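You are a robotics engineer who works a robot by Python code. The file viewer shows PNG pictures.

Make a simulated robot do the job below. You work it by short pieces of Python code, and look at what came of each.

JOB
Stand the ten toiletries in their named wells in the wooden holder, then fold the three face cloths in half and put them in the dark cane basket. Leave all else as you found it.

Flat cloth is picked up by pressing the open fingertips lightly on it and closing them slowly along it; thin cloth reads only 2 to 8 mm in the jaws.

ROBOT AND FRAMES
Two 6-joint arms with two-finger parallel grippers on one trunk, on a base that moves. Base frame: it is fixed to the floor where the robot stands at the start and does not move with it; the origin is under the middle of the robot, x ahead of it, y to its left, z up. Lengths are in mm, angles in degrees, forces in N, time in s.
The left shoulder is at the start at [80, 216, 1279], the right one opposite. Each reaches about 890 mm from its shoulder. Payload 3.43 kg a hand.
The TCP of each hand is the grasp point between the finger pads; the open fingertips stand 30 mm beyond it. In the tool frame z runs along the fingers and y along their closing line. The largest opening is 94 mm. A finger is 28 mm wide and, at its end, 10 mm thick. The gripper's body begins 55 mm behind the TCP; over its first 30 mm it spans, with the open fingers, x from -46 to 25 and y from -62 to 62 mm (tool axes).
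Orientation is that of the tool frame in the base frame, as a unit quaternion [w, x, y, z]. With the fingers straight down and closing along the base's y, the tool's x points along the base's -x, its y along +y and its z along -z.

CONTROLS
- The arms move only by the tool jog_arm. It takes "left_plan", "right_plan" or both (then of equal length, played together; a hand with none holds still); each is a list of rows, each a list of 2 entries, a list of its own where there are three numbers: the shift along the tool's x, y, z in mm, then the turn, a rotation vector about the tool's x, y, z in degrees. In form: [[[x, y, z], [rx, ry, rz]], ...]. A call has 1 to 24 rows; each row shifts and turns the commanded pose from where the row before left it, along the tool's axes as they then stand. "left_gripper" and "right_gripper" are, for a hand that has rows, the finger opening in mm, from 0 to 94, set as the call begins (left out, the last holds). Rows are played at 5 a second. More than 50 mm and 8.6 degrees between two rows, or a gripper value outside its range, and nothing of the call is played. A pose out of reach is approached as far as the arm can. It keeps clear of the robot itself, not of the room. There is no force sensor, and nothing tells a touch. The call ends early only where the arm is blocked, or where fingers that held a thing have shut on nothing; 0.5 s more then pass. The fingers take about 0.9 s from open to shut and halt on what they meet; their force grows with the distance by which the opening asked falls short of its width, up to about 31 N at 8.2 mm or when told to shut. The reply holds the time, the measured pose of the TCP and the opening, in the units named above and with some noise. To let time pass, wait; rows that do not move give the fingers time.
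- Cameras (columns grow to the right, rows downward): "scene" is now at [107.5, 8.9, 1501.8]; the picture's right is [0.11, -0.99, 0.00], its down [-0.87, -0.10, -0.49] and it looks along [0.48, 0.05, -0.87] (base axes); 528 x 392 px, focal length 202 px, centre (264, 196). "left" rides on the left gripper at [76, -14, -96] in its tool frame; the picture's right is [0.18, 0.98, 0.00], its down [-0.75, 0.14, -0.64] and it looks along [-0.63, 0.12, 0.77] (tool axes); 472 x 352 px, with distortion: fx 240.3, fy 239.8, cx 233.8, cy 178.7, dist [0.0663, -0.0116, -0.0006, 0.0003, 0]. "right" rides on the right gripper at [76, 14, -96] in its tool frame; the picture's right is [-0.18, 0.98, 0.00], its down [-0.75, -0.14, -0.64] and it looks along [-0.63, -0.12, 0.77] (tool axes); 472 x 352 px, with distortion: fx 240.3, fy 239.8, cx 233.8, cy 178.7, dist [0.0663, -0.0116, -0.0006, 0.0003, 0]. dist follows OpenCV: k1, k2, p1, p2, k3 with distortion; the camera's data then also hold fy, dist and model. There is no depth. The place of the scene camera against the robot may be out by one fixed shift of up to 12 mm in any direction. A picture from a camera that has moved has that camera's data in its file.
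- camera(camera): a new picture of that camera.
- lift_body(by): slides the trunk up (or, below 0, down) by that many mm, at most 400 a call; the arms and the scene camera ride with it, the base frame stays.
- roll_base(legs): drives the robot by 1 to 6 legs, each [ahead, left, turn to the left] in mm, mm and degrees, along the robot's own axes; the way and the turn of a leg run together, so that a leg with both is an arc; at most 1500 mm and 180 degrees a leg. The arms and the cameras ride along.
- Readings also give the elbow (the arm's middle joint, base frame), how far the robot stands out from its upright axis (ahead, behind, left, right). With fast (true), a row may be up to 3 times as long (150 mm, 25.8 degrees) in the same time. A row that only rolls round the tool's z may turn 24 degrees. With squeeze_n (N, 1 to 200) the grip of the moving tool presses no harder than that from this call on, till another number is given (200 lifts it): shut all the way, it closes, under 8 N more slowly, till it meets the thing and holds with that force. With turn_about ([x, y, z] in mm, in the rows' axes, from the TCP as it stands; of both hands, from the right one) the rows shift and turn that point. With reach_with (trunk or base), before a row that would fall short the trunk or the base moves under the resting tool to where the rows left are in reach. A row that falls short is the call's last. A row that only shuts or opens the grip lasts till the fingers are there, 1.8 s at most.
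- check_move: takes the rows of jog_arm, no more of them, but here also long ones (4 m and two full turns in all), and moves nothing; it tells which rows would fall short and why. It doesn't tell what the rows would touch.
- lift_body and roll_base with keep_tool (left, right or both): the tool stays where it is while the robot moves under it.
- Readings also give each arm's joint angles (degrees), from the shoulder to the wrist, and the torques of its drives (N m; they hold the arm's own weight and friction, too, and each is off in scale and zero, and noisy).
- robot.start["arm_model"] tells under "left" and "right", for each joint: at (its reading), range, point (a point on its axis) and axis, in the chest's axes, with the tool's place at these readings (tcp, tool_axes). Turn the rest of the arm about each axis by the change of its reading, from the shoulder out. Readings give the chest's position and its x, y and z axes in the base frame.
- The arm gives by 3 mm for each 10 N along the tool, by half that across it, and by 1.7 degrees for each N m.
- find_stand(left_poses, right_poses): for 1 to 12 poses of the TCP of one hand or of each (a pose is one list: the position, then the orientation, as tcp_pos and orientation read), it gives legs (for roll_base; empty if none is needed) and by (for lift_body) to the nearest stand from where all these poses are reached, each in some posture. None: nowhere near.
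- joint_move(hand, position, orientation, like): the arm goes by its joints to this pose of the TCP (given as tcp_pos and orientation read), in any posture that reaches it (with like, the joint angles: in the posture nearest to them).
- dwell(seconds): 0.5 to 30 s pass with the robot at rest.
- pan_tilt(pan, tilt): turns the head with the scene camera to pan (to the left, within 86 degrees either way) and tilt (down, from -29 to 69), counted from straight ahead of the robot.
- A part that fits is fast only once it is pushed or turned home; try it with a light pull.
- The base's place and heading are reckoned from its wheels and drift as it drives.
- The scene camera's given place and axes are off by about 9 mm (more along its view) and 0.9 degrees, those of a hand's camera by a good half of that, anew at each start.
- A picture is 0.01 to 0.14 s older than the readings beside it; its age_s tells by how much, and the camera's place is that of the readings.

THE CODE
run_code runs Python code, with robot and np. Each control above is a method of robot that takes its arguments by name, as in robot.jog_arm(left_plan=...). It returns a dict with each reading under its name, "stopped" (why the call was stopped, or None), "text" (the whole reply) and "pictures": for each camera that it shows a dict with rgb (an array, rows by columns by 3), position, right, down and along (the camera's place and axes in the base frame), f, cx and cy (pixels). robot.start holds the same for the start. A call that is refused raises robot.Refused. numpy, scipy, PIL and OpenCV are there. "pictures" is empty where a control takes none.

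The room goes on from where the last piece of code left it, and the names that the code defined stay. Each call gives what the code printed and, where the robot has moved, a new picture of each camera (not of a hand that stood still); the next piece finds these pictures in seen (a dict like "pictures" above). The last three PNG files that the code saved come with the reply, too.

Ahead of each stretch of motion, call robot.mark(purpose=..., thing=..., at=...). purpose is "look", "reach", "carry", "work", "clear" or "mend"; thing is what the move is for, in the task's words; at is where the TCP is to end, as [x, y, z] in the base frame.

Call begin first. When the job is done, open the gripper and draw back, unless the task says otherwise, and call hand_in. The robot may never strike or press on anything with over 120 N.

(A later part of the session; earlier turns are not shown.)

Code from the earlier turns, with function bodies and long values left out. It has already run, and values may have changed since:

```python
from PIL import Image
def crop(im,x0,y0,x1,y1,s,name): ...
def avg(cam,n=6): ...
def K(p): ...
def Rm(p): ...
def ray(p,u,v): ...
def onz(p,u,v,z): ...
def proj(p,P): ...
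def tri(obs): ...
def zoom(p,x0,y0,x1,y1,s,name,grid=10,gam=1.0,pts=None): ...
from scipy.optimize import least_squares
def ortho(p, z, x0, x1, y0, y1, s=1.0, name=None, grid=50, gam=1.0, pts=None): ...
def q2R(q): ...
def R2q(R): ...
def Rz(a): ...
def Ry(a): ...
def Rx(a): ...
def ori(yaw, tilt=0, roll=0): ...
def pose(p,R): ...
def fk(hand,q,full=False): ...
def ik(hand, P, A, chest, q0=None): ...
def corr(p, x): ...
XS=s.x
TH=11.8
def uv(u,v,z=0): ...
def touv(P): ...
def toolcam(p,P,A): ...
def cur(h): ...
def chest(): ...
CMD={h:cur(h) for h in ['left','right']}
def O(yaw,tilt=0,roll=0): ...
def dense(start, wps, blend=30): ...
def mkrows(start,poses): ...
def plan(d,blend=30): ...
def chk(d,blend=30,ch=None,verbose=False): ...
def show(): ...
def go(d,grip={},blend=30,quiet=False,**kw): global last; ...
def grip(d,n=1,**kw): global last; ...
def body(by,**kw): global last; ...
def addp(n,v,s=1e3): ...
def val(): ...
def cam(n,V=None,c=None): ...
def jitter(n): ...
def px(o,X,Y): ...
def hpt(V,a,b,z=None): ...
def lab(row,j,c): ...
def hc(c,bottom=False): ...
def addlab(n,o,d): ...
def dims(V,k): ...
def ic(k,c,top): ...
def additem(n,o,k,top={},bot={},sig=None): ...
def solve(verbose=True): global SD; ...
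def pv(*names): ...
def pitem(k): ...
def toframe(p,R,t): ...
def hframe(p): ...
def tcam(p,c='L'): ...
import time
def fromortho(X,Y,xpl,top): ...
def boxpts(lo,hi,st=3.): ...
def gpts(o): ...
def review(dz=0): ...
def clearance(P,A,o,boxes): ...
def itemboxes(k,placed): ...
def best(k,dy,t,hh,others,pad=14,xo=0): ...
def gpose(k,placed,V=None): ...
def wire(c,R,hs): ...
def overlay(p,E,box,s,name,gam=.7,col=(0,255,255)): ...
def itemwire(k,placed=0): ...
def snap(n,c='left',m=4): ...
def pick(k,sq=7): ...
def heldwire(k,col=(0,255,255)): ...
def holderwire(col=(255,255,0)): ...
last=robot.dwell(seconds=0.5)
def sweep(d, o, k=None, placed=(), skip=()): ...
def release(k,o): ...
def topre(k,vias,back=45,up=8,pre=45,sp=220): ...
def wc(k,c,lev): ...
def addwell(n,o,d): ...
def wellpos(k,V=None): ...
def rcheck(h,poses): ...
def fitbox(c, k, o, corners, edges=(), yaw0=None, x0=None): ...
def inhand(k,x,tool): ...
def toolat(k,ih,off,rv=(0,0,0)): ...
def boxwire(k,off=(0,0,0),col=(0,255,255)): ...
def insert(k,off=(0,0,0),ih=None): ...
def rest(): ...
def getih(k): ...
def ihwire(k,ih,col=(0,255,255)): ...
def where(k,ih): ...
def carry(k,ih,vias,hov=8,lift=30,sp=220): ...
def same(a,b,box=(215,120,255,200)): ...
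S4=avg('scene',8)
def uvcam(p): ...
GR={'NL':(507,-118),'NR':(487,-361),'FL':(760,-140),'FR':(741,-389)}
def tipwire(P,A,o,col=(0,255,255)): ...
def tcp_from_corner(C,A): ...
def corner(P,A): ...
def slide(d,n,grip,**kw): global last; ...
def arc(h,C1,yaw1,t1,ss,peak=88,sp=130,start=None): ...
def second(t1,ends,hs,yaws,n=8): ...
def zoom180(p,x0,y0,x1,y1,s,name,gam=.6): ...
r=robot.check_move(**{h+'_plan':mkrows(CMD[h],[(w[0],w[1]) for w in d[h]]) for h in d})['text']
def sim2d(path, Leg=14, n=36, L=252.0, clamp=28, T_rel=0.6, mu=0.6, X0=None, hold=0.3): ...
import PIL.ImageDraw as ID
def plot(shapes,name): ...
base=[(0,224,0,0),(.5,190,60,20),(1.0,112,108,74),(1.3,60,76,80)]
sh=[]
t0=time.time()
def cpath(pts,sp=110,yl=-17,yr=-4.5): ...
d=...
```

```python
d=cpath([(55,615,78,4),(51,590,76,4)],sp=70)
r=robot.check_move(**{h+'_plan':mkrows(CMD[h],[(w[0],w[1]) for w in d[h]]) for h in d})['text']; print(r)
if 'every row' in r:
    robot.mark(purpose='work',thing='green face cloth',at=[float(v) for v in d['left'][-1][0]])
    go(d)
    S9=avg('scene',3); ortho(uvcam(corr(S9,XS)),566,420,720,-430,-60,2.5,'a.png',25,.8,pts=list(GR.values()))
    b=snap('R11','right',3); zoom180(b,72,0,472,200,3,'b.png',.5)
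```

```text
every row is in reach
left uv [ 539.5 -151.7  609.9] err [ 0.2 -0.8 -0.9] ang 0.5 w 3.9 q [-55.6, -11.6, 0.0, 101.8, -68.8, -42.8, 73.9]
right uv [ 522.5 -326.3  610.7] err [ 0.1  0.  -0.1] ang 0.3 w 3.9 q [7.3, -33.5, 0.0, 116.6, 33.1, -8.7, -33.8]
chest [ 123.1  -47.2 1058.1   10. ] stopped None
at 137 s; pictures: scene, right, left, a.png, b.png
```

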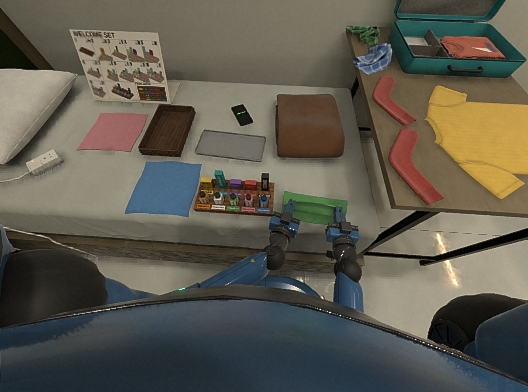

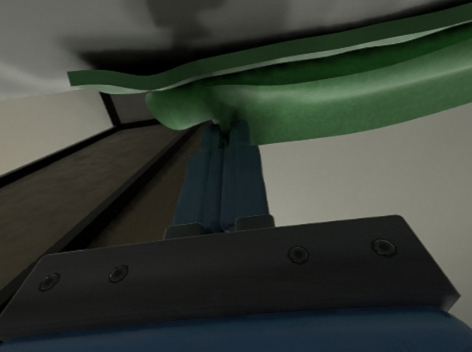

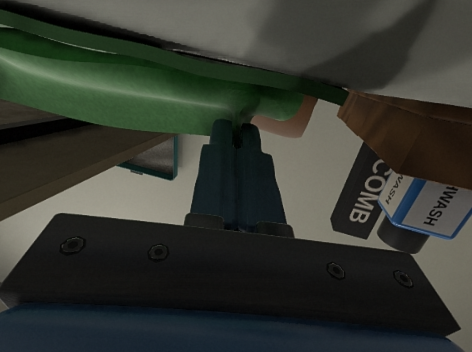

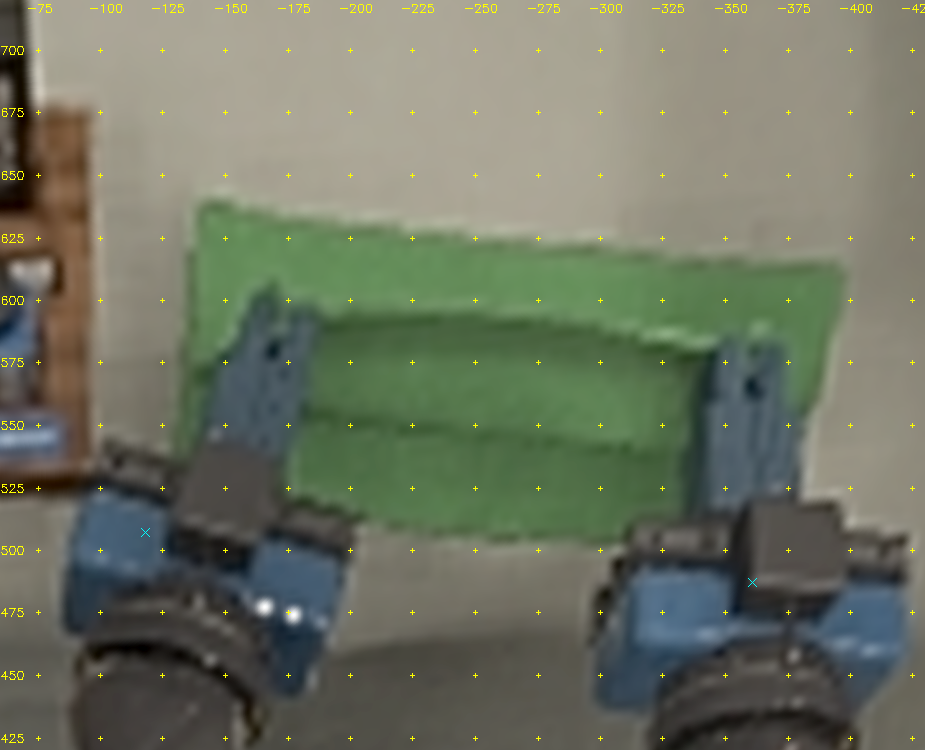

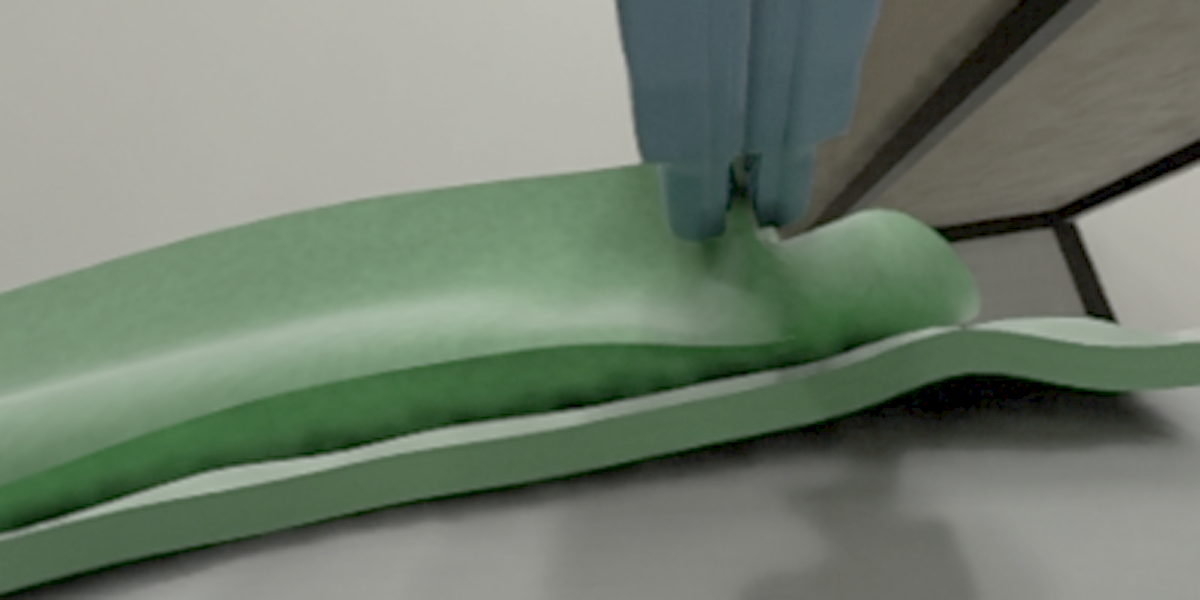

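```python
robot.mark(purpose='clear',thing='green face cloth',at=[float(v) for v in CMD['left'][0]+uv(-45,0,45)])
grip({'left':40,'right':40},1,squeeze_n=200)
d={}
for h,y in [('left',-20),('right',-4.5)]:
    P,A=CMD[h]; Ai=O(y,66); d[h]=[(P+uv(-40,4 if h=='left' else 0,12),O(y,72),90,15),(P+uv(-46,6 if h=='left' else 0,50),O(y,58),110)]
r=robot.check_move(**{h+'_plan':mkrows(CMD[h],[(w[0],w[1]) for w in d[h]]) for h in d})['text']; print(r)
b=snap('R12','right',2); zoom180(b,72,0,472,200,3,'b.png',.5)
S10=avg('scene',3); ortho(uvcam(corr(S10,XS)),566,420,720,-430,-60,2.5,'a.png',25,.8,pts=list(GR.values()))
```

```text
{'left': 39.8, 'right': 39.8} None
every row is in reach
at 138 s; pictures: scene, right, left, b.png, a.png
```

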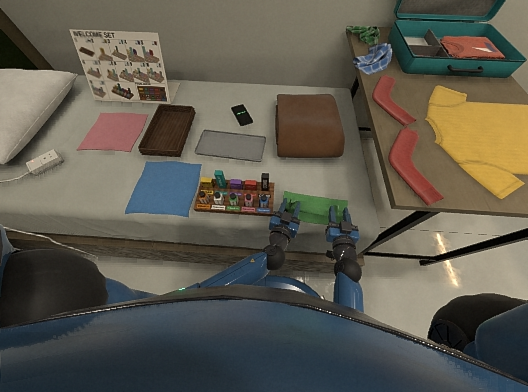

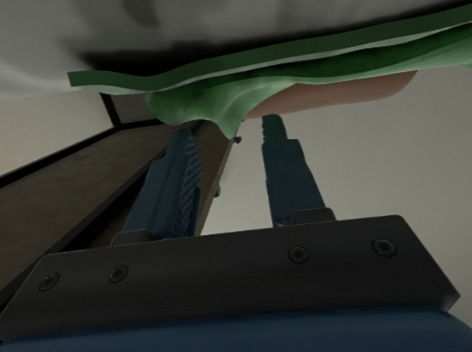

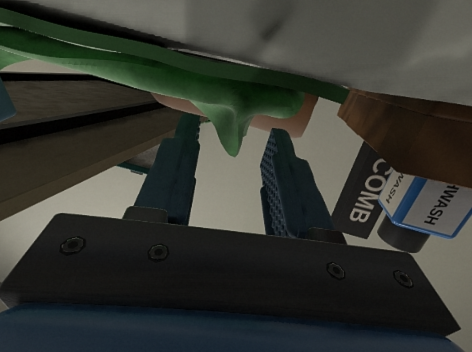

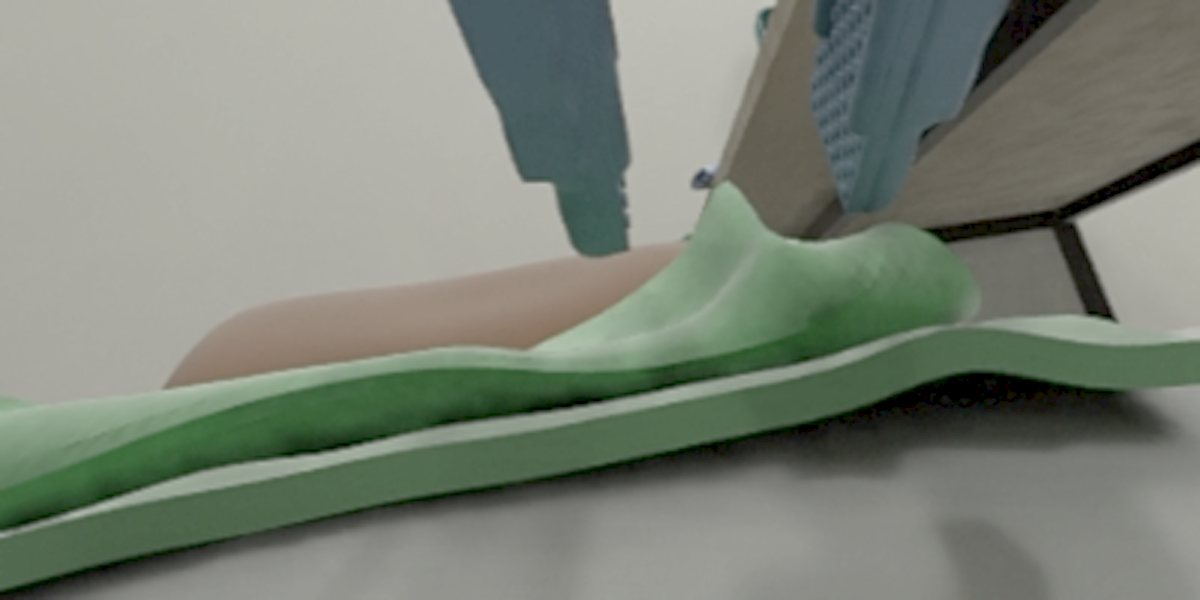

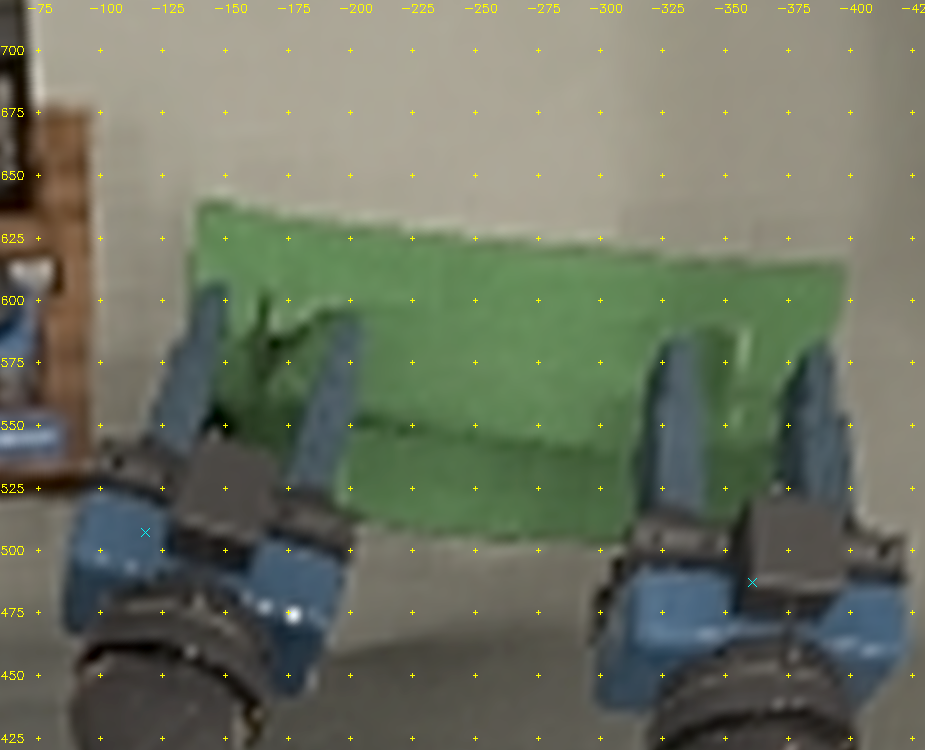

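```python
c0=uvcam(corr(S4,XS))
cp2=[((509,-126),(507,-118)),((765,-146),(760,-140)),((494,481),(496,477)),((497,233),(498,234)),((753,234),(753,232)),((786,342),(783,336)),((1051,581),(1050.5,575))]
cp2=[(proj(c0,[*a,562])[0],uv(*b,563)) for a,b in cp2]
def f(x):
    c=corr(S4,x); return np.r_[np.concatenate([proj(c,P)[0]-q for q,P in cp2])/.4,(x[:3]-XS[:3])/8,(x[3:]-XS[3:])/.6]
s=least_squares(f,XS); XS0=XS.copy(); XS=s.x; print(XS,s.fun*.4)
c10=uvcam(corr(S10,XS0)); sc=corr(S10,XS)
a=snap('L44',m=3); b=cam('R12')
for nm,c,p,q in [('L',a,(234,156),(602,-165)),('R',b,(231,139),(587,-358))]:
    X,e=tri([(c,*p),(sc,*proj(c10,[*q,566])[0])]); print(nm,touv(X),e)
zoom180(a,0,20,400,200,3,'a.png',.5)
zoom(avg('scene',10),270,180,365,235,12,'b.png',gam=.7)
ortho(uvcam(sc),567,450,680,-420,-90,3,'c.png',25,.8)
```

```text
[ 2.4  7.8 -0.6 -0.2  1.2  0.7] [-0.4  0.  -0.3 -0.1 -0.   0.3 -0.2  0.1  0.3 -0.4  0.6  0.3 -0.1 -0.2 -0.3  0.3  0.6  0.2  0.1  0.3]
L [ 572.9 -155.5  613.2] [array([4.3, 0.7]), array([0.7, 0.2])]
R [ 562.8 -330.9  604.5] [array([-3.1,  1.5]), array([-0.6, -0.1])]
at 138 s; pictures: a.png, b.png, c.png
```

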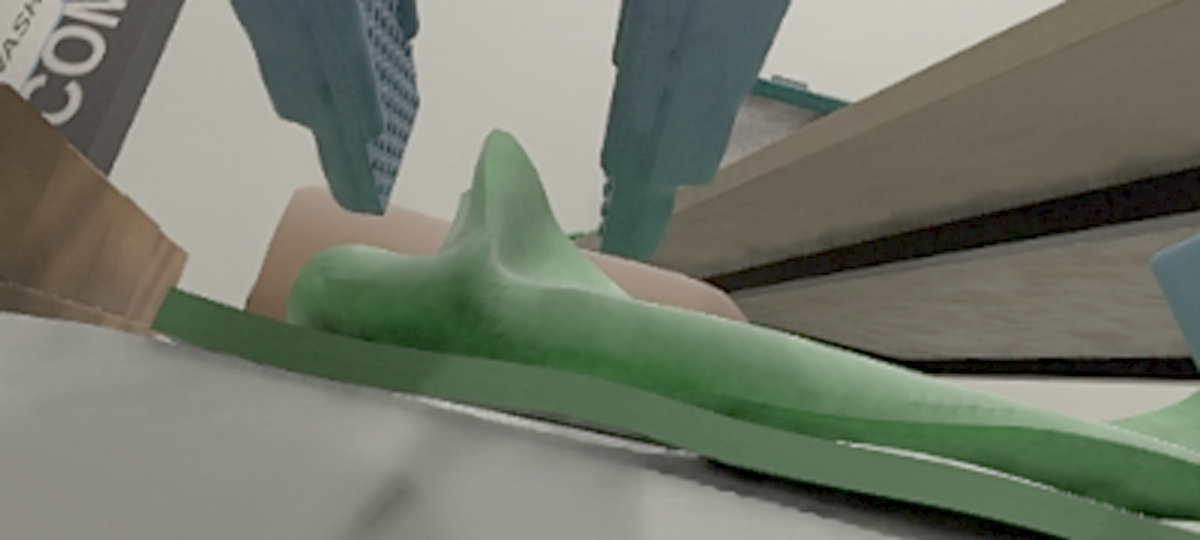

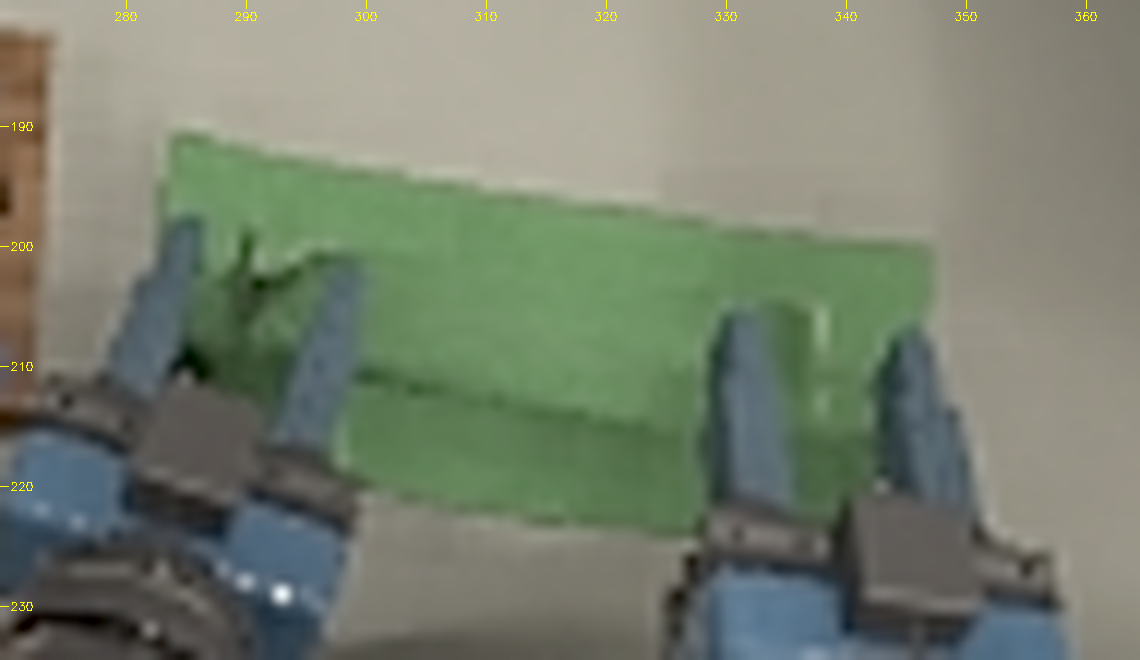

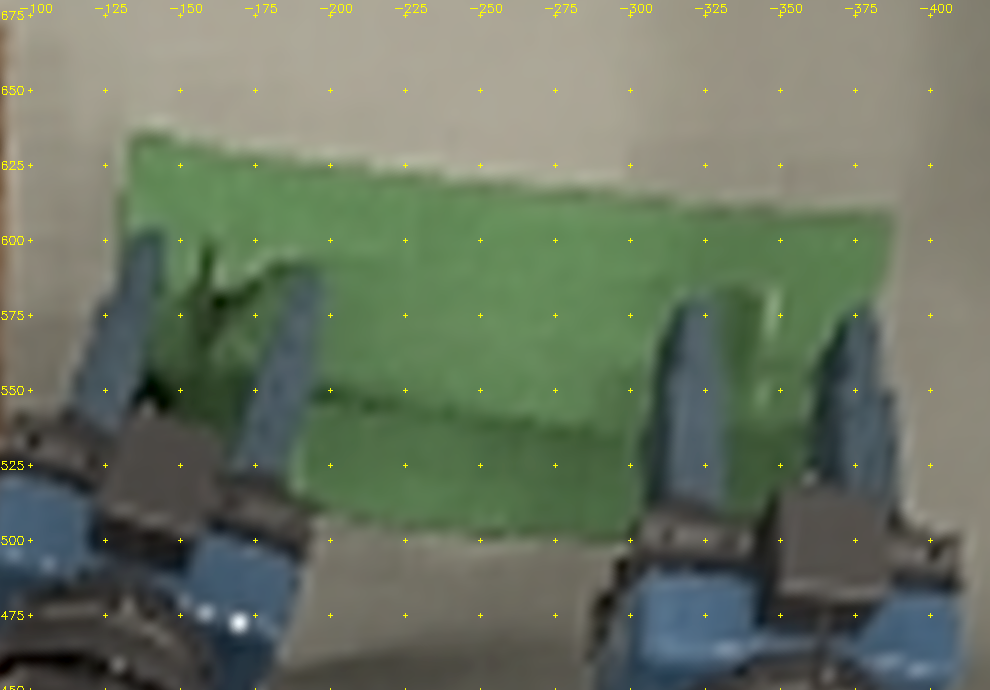

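```python
def tipc(P,A): return P+A@np.array([0,0,30.])
def from_pt(X,A,pt): return X-A@np.array(pt,float)
d={}
for h,T,y1 in [('left',uv(569,-157.5,595),-6),('right',uv(560,-329,589),-3)]:
    P,A=CMD[h]; T0=tipc(P,A); y0=np.degrees(np.arctan2(-A[0,1],A[1,1]))-TH; w=[]
    for s,dz in [(.25,4),(.5,7),(.75,7),(1,0)]:
        Ai=O(y0+(y1-y0)*s,76+(14-76)*s); w.append((from_pt(T0+(T-T0)*s+[0,0,dz],Ai,[0,0,30]),Ai,80,5))
    d[h]=w
chk(d); r=robot.check_move(**{h+'_plan':mkrows(CMD[h],[(w[0],w[1]) for w in d[h]]) for h in d})['text']; print(r)
if 'every row' in r:
    robot.mark(purpose='mend',thing='green face cloth',at=[float(v) for v in d['left'][-1][0]])
    go(d)
    a=snap('L45',m=3);b=snap('R13','right',3)
    zoom180(a,60,0,400,220,3.3,'a.png',.55);zoom180(b,72,0,412,220,3.3,'b.png',.55)
```

```text
left 9 rows maxerr 0.0 min [ -55.   -11.2    0.   101.1  -60.1 -104.5   33.8] max [-41.2  14.9   0.  111.8  -8.6 -45.4  65.8] end [ -41.2   14.9    0.   101.1   -8.6 -104.5   33.9]
right 9 rows maxerr 0.0 min [   4.8  -33.1    0.   119.4    0.9 -105.1  -16.5] max [  6.9  -1.8   0.  130.2  15.7 -15.1  -3.2] end [   4.8   -1.8    0.   120.9    0.9 -105.1   -3.2]
every row is in reach
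left uv [ 561.6 -157.7  623.6] err [ 0.  -1.  -0.5] ang 0.3 w 39.8 q [-41.4, 14.9, 0.0, 101.0, -9.0, -104.4, 34.1]
right uv [ 553.5 -328.5  618.1] err [ 0.7  0.2 -0. ] ang 0.2 w 39.8 q [4.8, -1.5, 0.0, 120.7, 1.0, -105.4, -3.1]
chest [ 123.2  -47.2 1058.1   10. ] stopped None
at 140 s; pictures: scene, right, left, a.png, b.png
```

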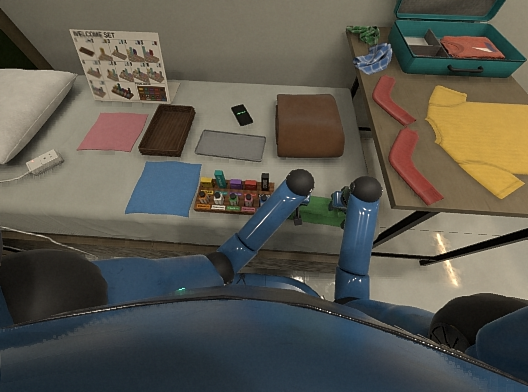

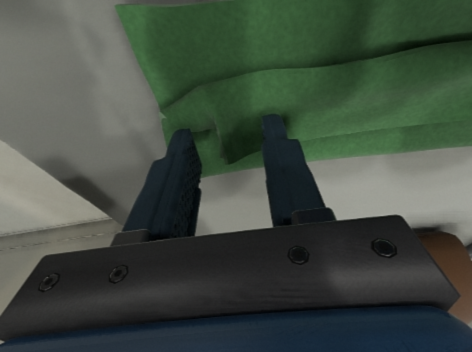

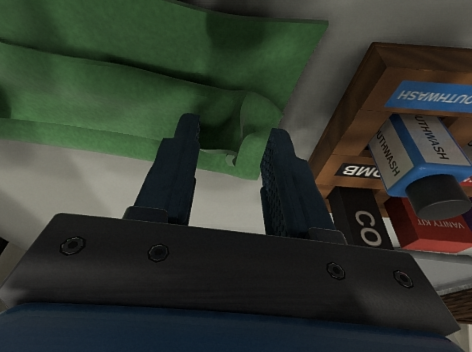

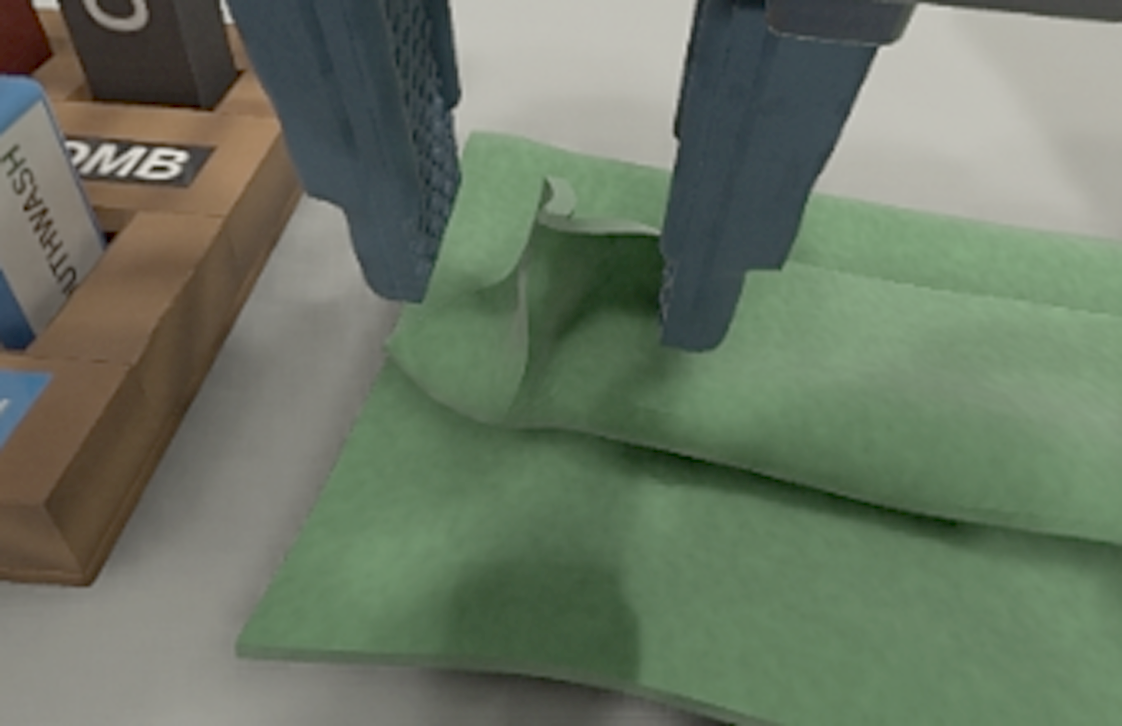

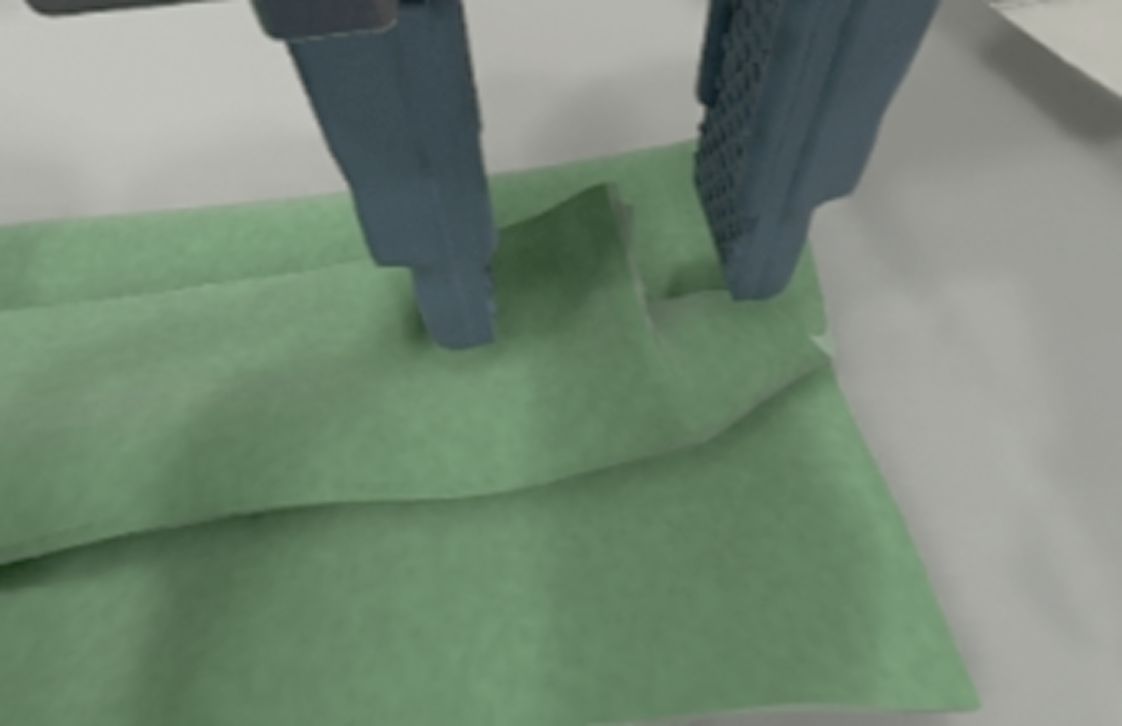

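```python
for h,c1,p1,c2,p2 in [('left',cam('L44'),(234,156),cam('L45'),(233.5,166)),('right',cam('R12'),(231,139),cam('R13'),(228.5,164))]:
    X,e=tri([(c1,*p1),(c2,*p2)]); P,A=cur(h); print(h,touv(X),e,'tool',A.T@(X-P))
print('hem edge',touv(onz(cam('L45'),110,128,574)),touv(onz(cam('R13'),380,132,574)))
print('near corners',touv(onz(cam('L45'),328,21,565)),touv(onz(cam('R13'),115,5,565)))
print('crease',touv(onz(cam('L45'),257,180,572)),touv(onz(cam('R13'),202,177,572)))
```

```text
left [ 569.2 -157.4  612.1] [array([0.4, 0.2]), array([-0.5, -0.2])] tool [-4.5  1.  13. ]
right [ 562.6 -329.4  603.8] [array([-1. ,  0.2]), array([ 1.2, -0.1])] tool [-5.4 -0.4 16.1]
hem edge [ 585.5 -242.4  574. ] [ 593.2 -231.9  574. ]
near corners [ 512.1 -117.7  565. ] [ 489.4 -361.6  565. ]
crease [ 635.8 -132.6  572. ] [ 609.3 -363.7  572. ]
at 140 s; pictures: none, as the robot has not moved
```

```python
EP=[-5,0,14]
d={}
for h,pts,y1 in [('left',[(552,-155,619),(533,-152,614),(519,-150,604),(510,-148,596)],-19),('right',[(543,-329,612),(520,-330,610),(503,-331,602),(492,-331,595)],-4.5)]:
    P,A=CMD[h]; y0=np.degrees(np.arctan2(-A[0,1],A[1,1]))-TH; w=[]
    for p,s in zip(pts,[.3,.6,.85,1]):
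        Ai=O(y0+(y1-y0)*s,14+(72-14)*s); w.append((from_pt(uv(*p),Ai,EP),Ai,80,8))
    d[h]=w
chk(d); r=robot.check_move(**{h+'_plan':mkrows(CMD[h],[(w[0],w[1]) for w in d[h]]) for h in d})['text']; print(r)
print([touv(corner(d[h][-1][0],d[h][-1][1])) for h in d])
if 'every row' in r:
    robot.mark(purpose='mend',thing='green face cloth',at=[float(v) for v in d['left'][-1][0]])
    grip({'left':0,'right':0},1,squeeze_n=25)
    if min(last['left_gripper_width'],last['right_gripper_width'])>1.5:
        go(d)
    a=snap('L46',m=3);b=snap('R14','right',3); S11=avg('scene',5)
    zoom180(a,0,20,400,200,3,'a.png',.5);zoom180(b,72,20,472,200,3,'b.png',.5); ortho(uvcam(corr(S11,XS)),567,450,680,-420,-90,3,'c.png',25,.8)
```

```text
left 8 rows maxerr 0.0 min [ -61.   -16.6    0.   104.4  -65.5 -101.3   33.8] max [-42.7  12.    0.  114.3 -11.2 -46.2  73.1] end [-61.  -16.6   0.  105.7 -65.5 -46.2  73.1]
right 8 rows maxerr 0.0 min [   5.   -39.6    0.   118.5    1.2 -100.1  -55.4] max [ 12.5  -5.2   0.  131.5  52.9 -11.7  -3.3] end [ 12.5 -39.6   0.  118.5  52.9 -11.7 -55.4]
every row is in reach
[array([ 518.8, -151. ,  573. ]), array([ 501.3, -331.7,  572. ])]
{'left': 3.9, 'right': 3.6} None
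left uv [ 495.5 -145.8  595.8] err [ 0.1 -2.7  0.2] ang 0.6 w 3.9 q [-61.0, -16.5, 0.0, 105.7, -65.5, -45.8, 72.9]
right uv [ 477.3 -328.   595.3] err [-0.3  1.8  0.7] ang 0.5 w 3.6 q [12.1, -39.7, 0.0, 118.7, 51.7, -11.8, -54.4]
chest [ 123.1  -47.2 1058.1   10. ] stopped None
at 144 s; pictures: scene, right, left, a.png, b.png, c.png
```

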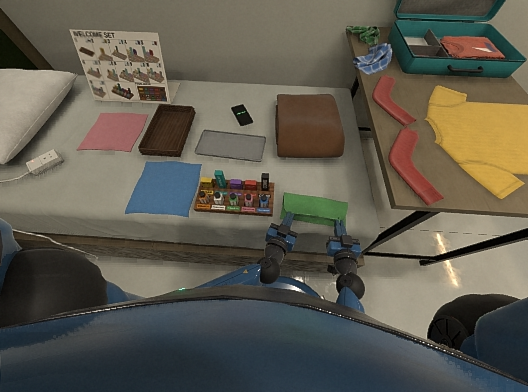

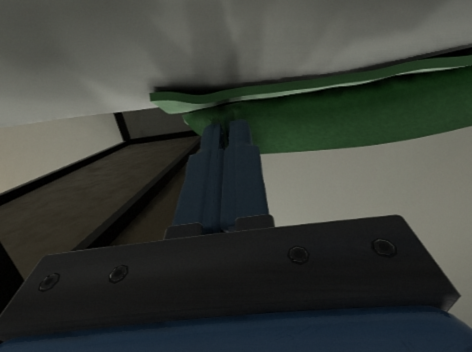

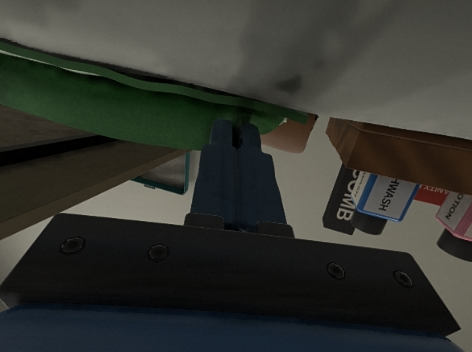

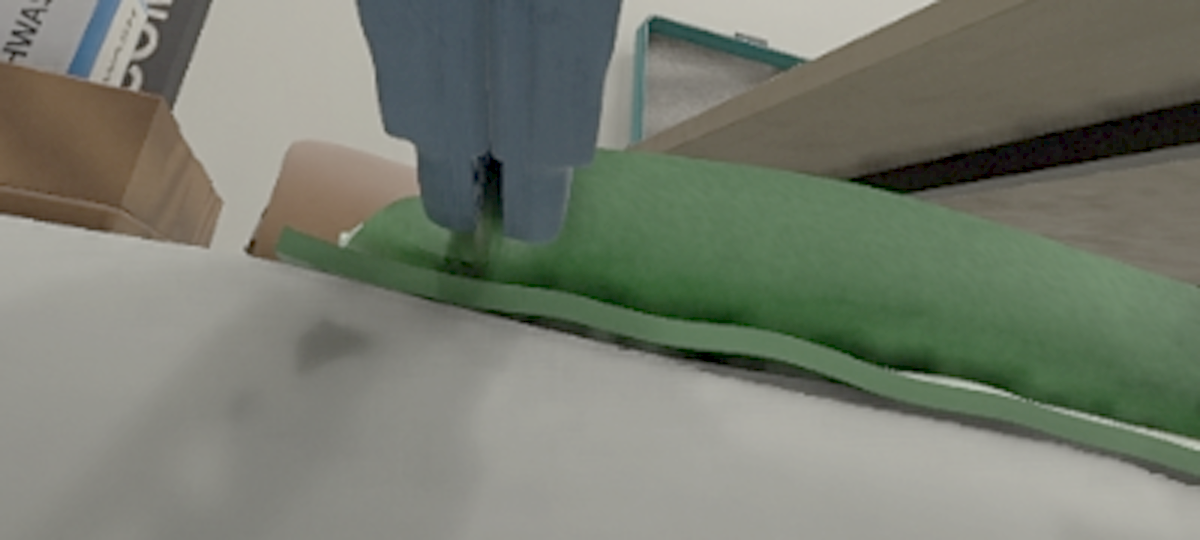

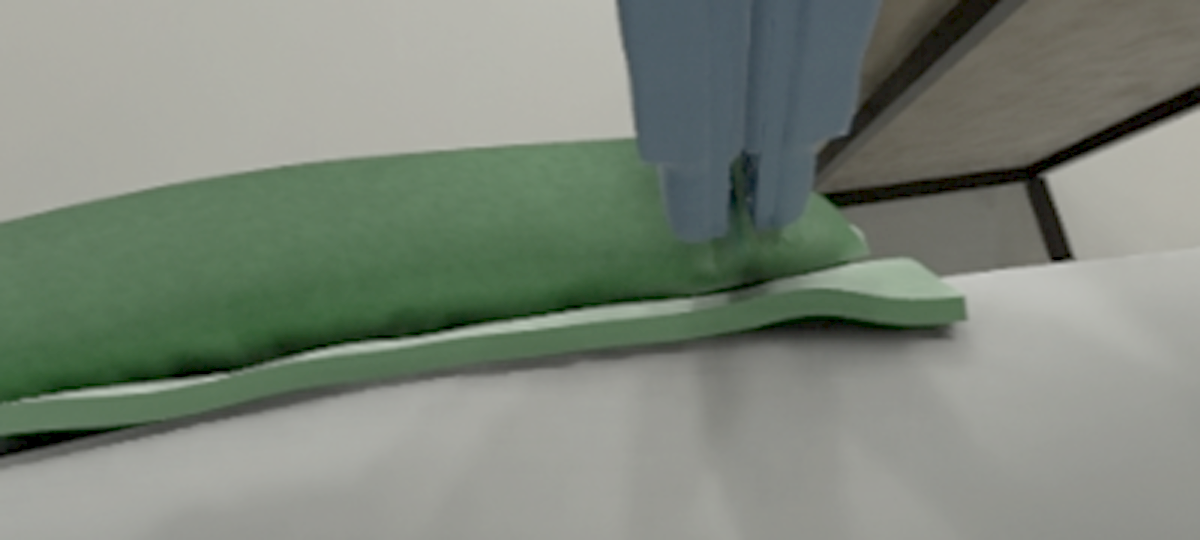

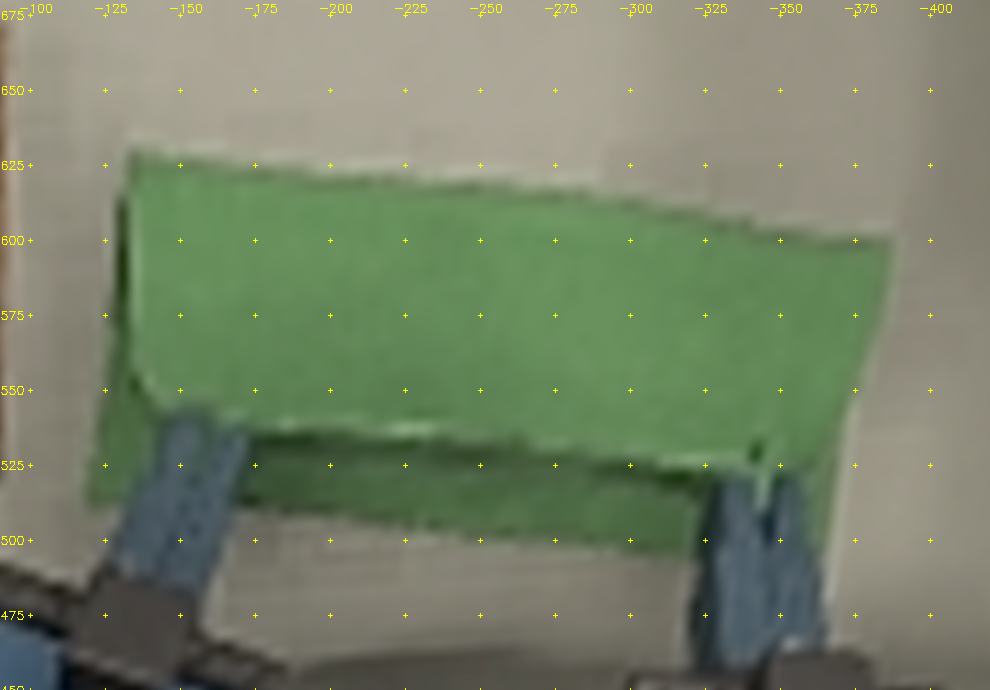

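```python
d={}
for h,p,y in [('left',(494,-149,589),-21),('right',(477,-328,588),-4.5)]:
    Ai=O(y,76); d[h]=[(from_pt(uv(*p),Ai,EP),Ai,40)]
chk(d); r=robot.check_move(**{h+'_plan':mkrows(CMD[h],[(w[0],w[1]) for w in d[h]]) for h in d})['text']; print(r)
print([touv(corner(d[h][-1][0],d[h][-1][1])) for h in d])
if 'every row' in r:
    go(d)
    robot.mark(purpose='clear',thing='green face cloth',at=[float(v) for v in CMD['left'][0]])
    grip({'left':50,'right':50},1,squeeze_n=200)
    a=snap('L47',m=3);b=snap('R15','right',3); S12=avg('scene',5)
    zoom180(a,0,20,400,200,3,'a.png',.5);zoom180(b,72,20,472,200,3,'b.png',.5); ortho(uvcam(corr(S12,XS)),567,430,680,-420,-90,3,'c.png',25,.8)
```

```text
left 3 rows maxerr 0.0 min [-63.8 -18.1   0.  103.  -75.3 -45.6  76.4] max [-61.9 -17.1   0.  104.9 -68.7 -44.8  83.1] end [-63.8 -18.1   0.  103.  -75.3 -44.8  83.1]
right 3 rows maxerr 0.0 min [  12.8  -41.3    0.   114.8   67.7  -10.7 -104.6] max [ 13.5 -40.2   0.  117.3 101.8 -10.1 -70.3] end [  13.5  -41.3    0.   114.8  101.8  -10.7 -104.6]
left hand would fall short: row 1 (row 1: the arm would meet the robot's body; short by 10.0 mm and 2.0 degrees; no clear posture reaches the last pose from here; it does with the base -71.0 mm ahead and 71.0 to the left; it does with the tool turned by [-4.0, 1.0, -15.0] degrees about the base axes; with reach_with the robot looks for a place from which the rows are in reach)
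right hand would fall short: row 1 (row 1: the arm would meet the robot's body; short by 5.0 mm and 1.0 degrees; the last pose is in reach with the trunk moved by 50.0 mm; with reach_with the robot looks for a place from which the rows are in reach)
[array([ 504.2, -152.9,  566.7]), array([ 487.9, -328.9,  565.7])]
at 144 s; pictures: scene
```

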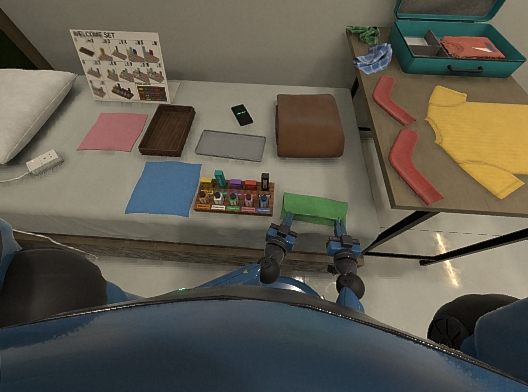

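```python
for tl,yl in [(64,-22),(58,-24),(52,-24)]:
    d={}
    for h,p,y in [('left',(505,-153,580),yl),('right',(488,-329,579),-4.5)]:
        Ai=O(y,tl); d[h]=[(from_pt(uv(*p),Ai,[0,0,30]),Ai,40)]
    r=robot.check_move(**{h+'_plan':mkrows(CMD[h],[(w[0],w[1]) for w in d[h]]) for h in d})['text']; print(tl,r)
    if 'every row' in r: break
if 'every row' in r:
    go(d)
    robot.mark(purpose='clear',thing='green face cloth',at=[float(v) for v in CMD['left'][0]])
    grip({'left':50,'right':50},1,squeeze_n=200)
    a=snap('L47',m=3);b=snap('R15','right',3); S12=avg('scene',5)
    zoom180(a,0,20,400,200,3,'a.png',.5);zoom180(b,72,20,472,200,3,'b.png',.5); ortho(uvcam(corr(S12,XS)),567,430,680,-420,-90,3,'c.png',25,.8)
```

```text
64 every row is in reach
left uv [ 480.  -144.8  593.8] err [ 0.4 -1.9  0.6] ang 0.2 w 3.9 q [-61.1, -17.7, 0.0, 111.1, -51.0, -49.2, 59.8]
right uv [ 461.3 -325.8  592.5] err [-0.   1.1  0.3] ang 0.3 w 3.6 q [11.7, -41.7, 0.0, 123.6, 25.3, -19.6, -28.0]
chest [ 123.1  -47.2 1058.    10. ] stopped None
{'left': 49.6, 'right': 50.4} None
at 146 s; pictures: scene, right, left, a.png, b.png, c.png
```

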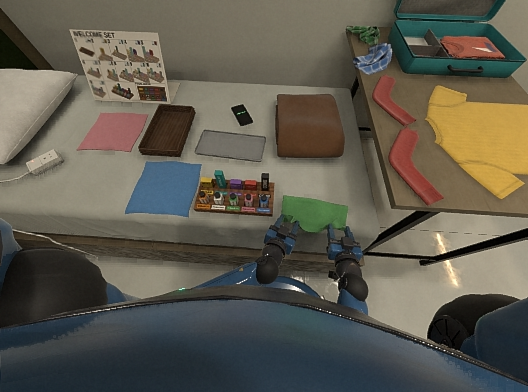

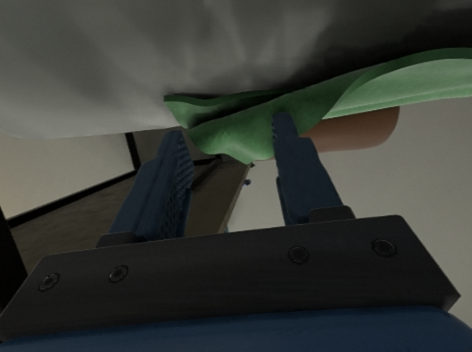

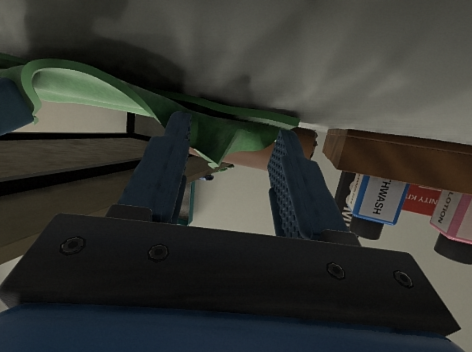

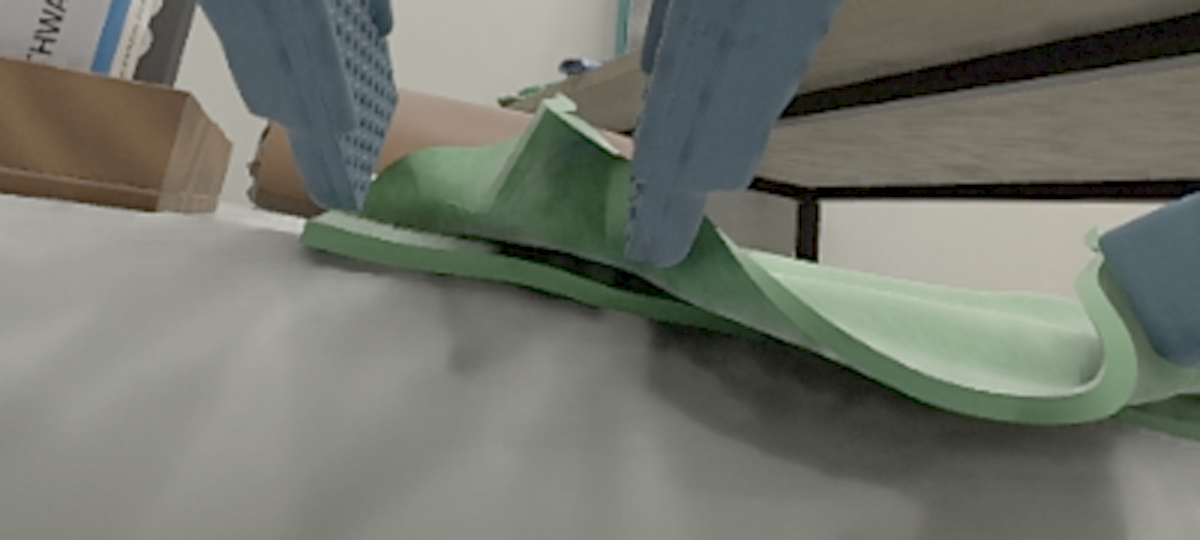

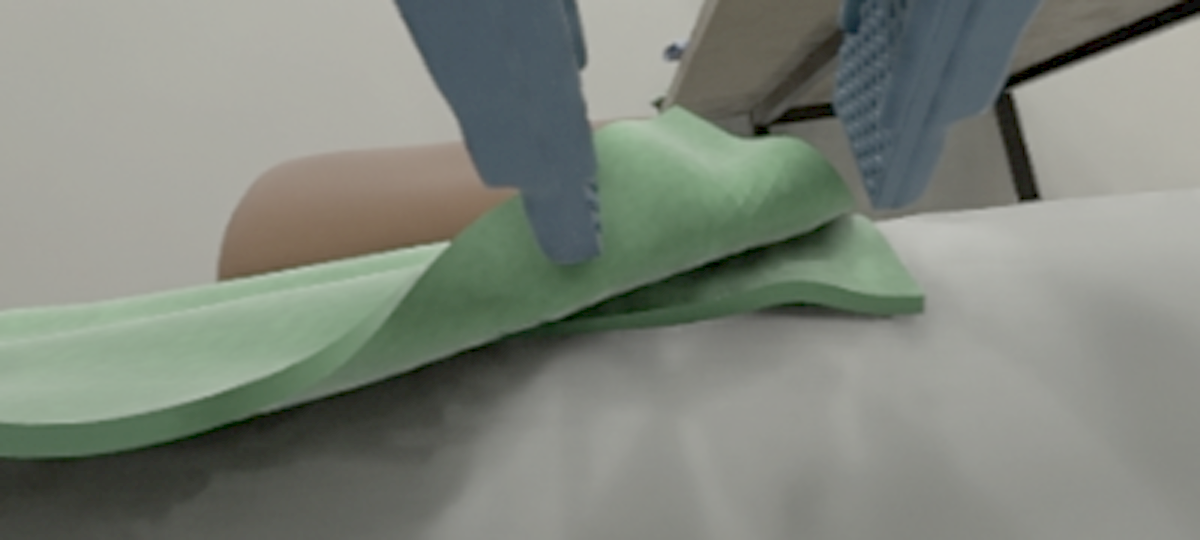

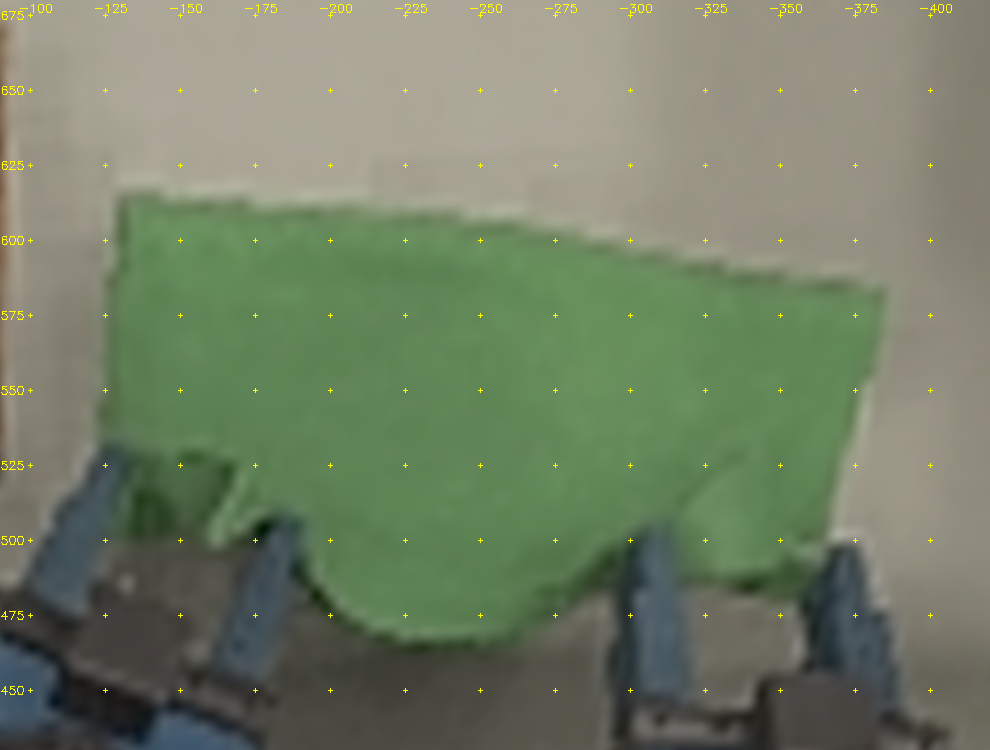

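```python
d={}
for h,y,dv in [('left',-22,0),('right',-4.5,0)]:
    P,A=CMD[h]; T=tipc(P,A); w=[]
    for dd,t,yy in [((-9,0,14),57,y),((-8,0,45),42,y*.8),((25,0,85),20,y*.4)]:
        Ai=O(yy,t); w.append((from_pt(T+uv(*dd),Ai,[0,0,30]),Ai,120,10))
    d[h]=w
chk(d); r=robot.check_move(**{h+'_plan':mkrows(CMD[h],[(w[0],w[1]) for w in d[h]]) for h in d})['text']; print(r)
if 'every row' in r:
    robot.mark(purpose='clear',thing='green face cloth',at=[float(v) for v in d['left'][-1][0]])
    go(d)
    a=snap('L48',m=3);b=snap('R16','right',3); S13=avg('scene',5)
    zoom180(a,0,0,400,200,3,'a.png',.6);zoom180(b,72,0,472,200,3,'b.png',.6); ortho(uvcam(corr(S13,XS)),567,430,680,-420,-90,3,'c.png',25,.8)
```

```text
left 7 rows maxerr 0.0 min [ -60.7  -17.4    0.   114.9  -43.8 -113.4   32. ] max [-46.3  12.    0.  123.7 -13.6 -54.1  52.6] end [ -46.3   12.     0.   117.7  -13.6 -113.4   32.1]
right 7 rows maxerr 0.0 min [   6.7  -42.     0.   127.9    2.5 -113.4  -20.6] max [ 12.   -6.6   0.  143.   17.8 -27.3  -5.3] end [   6.7   -6.6    0.   139.9    2.5 -113.4   -5.3]
every row is in reach
left uv [ 519.5 -151.9  692.9] err [-0.2 -0.6 -0.3] ang 0.2 w 49.6 q [-46.5, 12.0, 0.0, 117.7, -13.9, -113.4, 32.1]
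right uv [ 502.2 -327.9  692. ] err [-0.7  0.6 -0.2] ang 0.2 w 50.4 q [6.6, -6.6, 0.0, 140.0, 2.5, -113.7, -5.2]
chest [ 123.1  -47.2 1058.1   10. ] stopped None
at 148 s; pictures: scene, right, left, a.png, b.png, c.png
```

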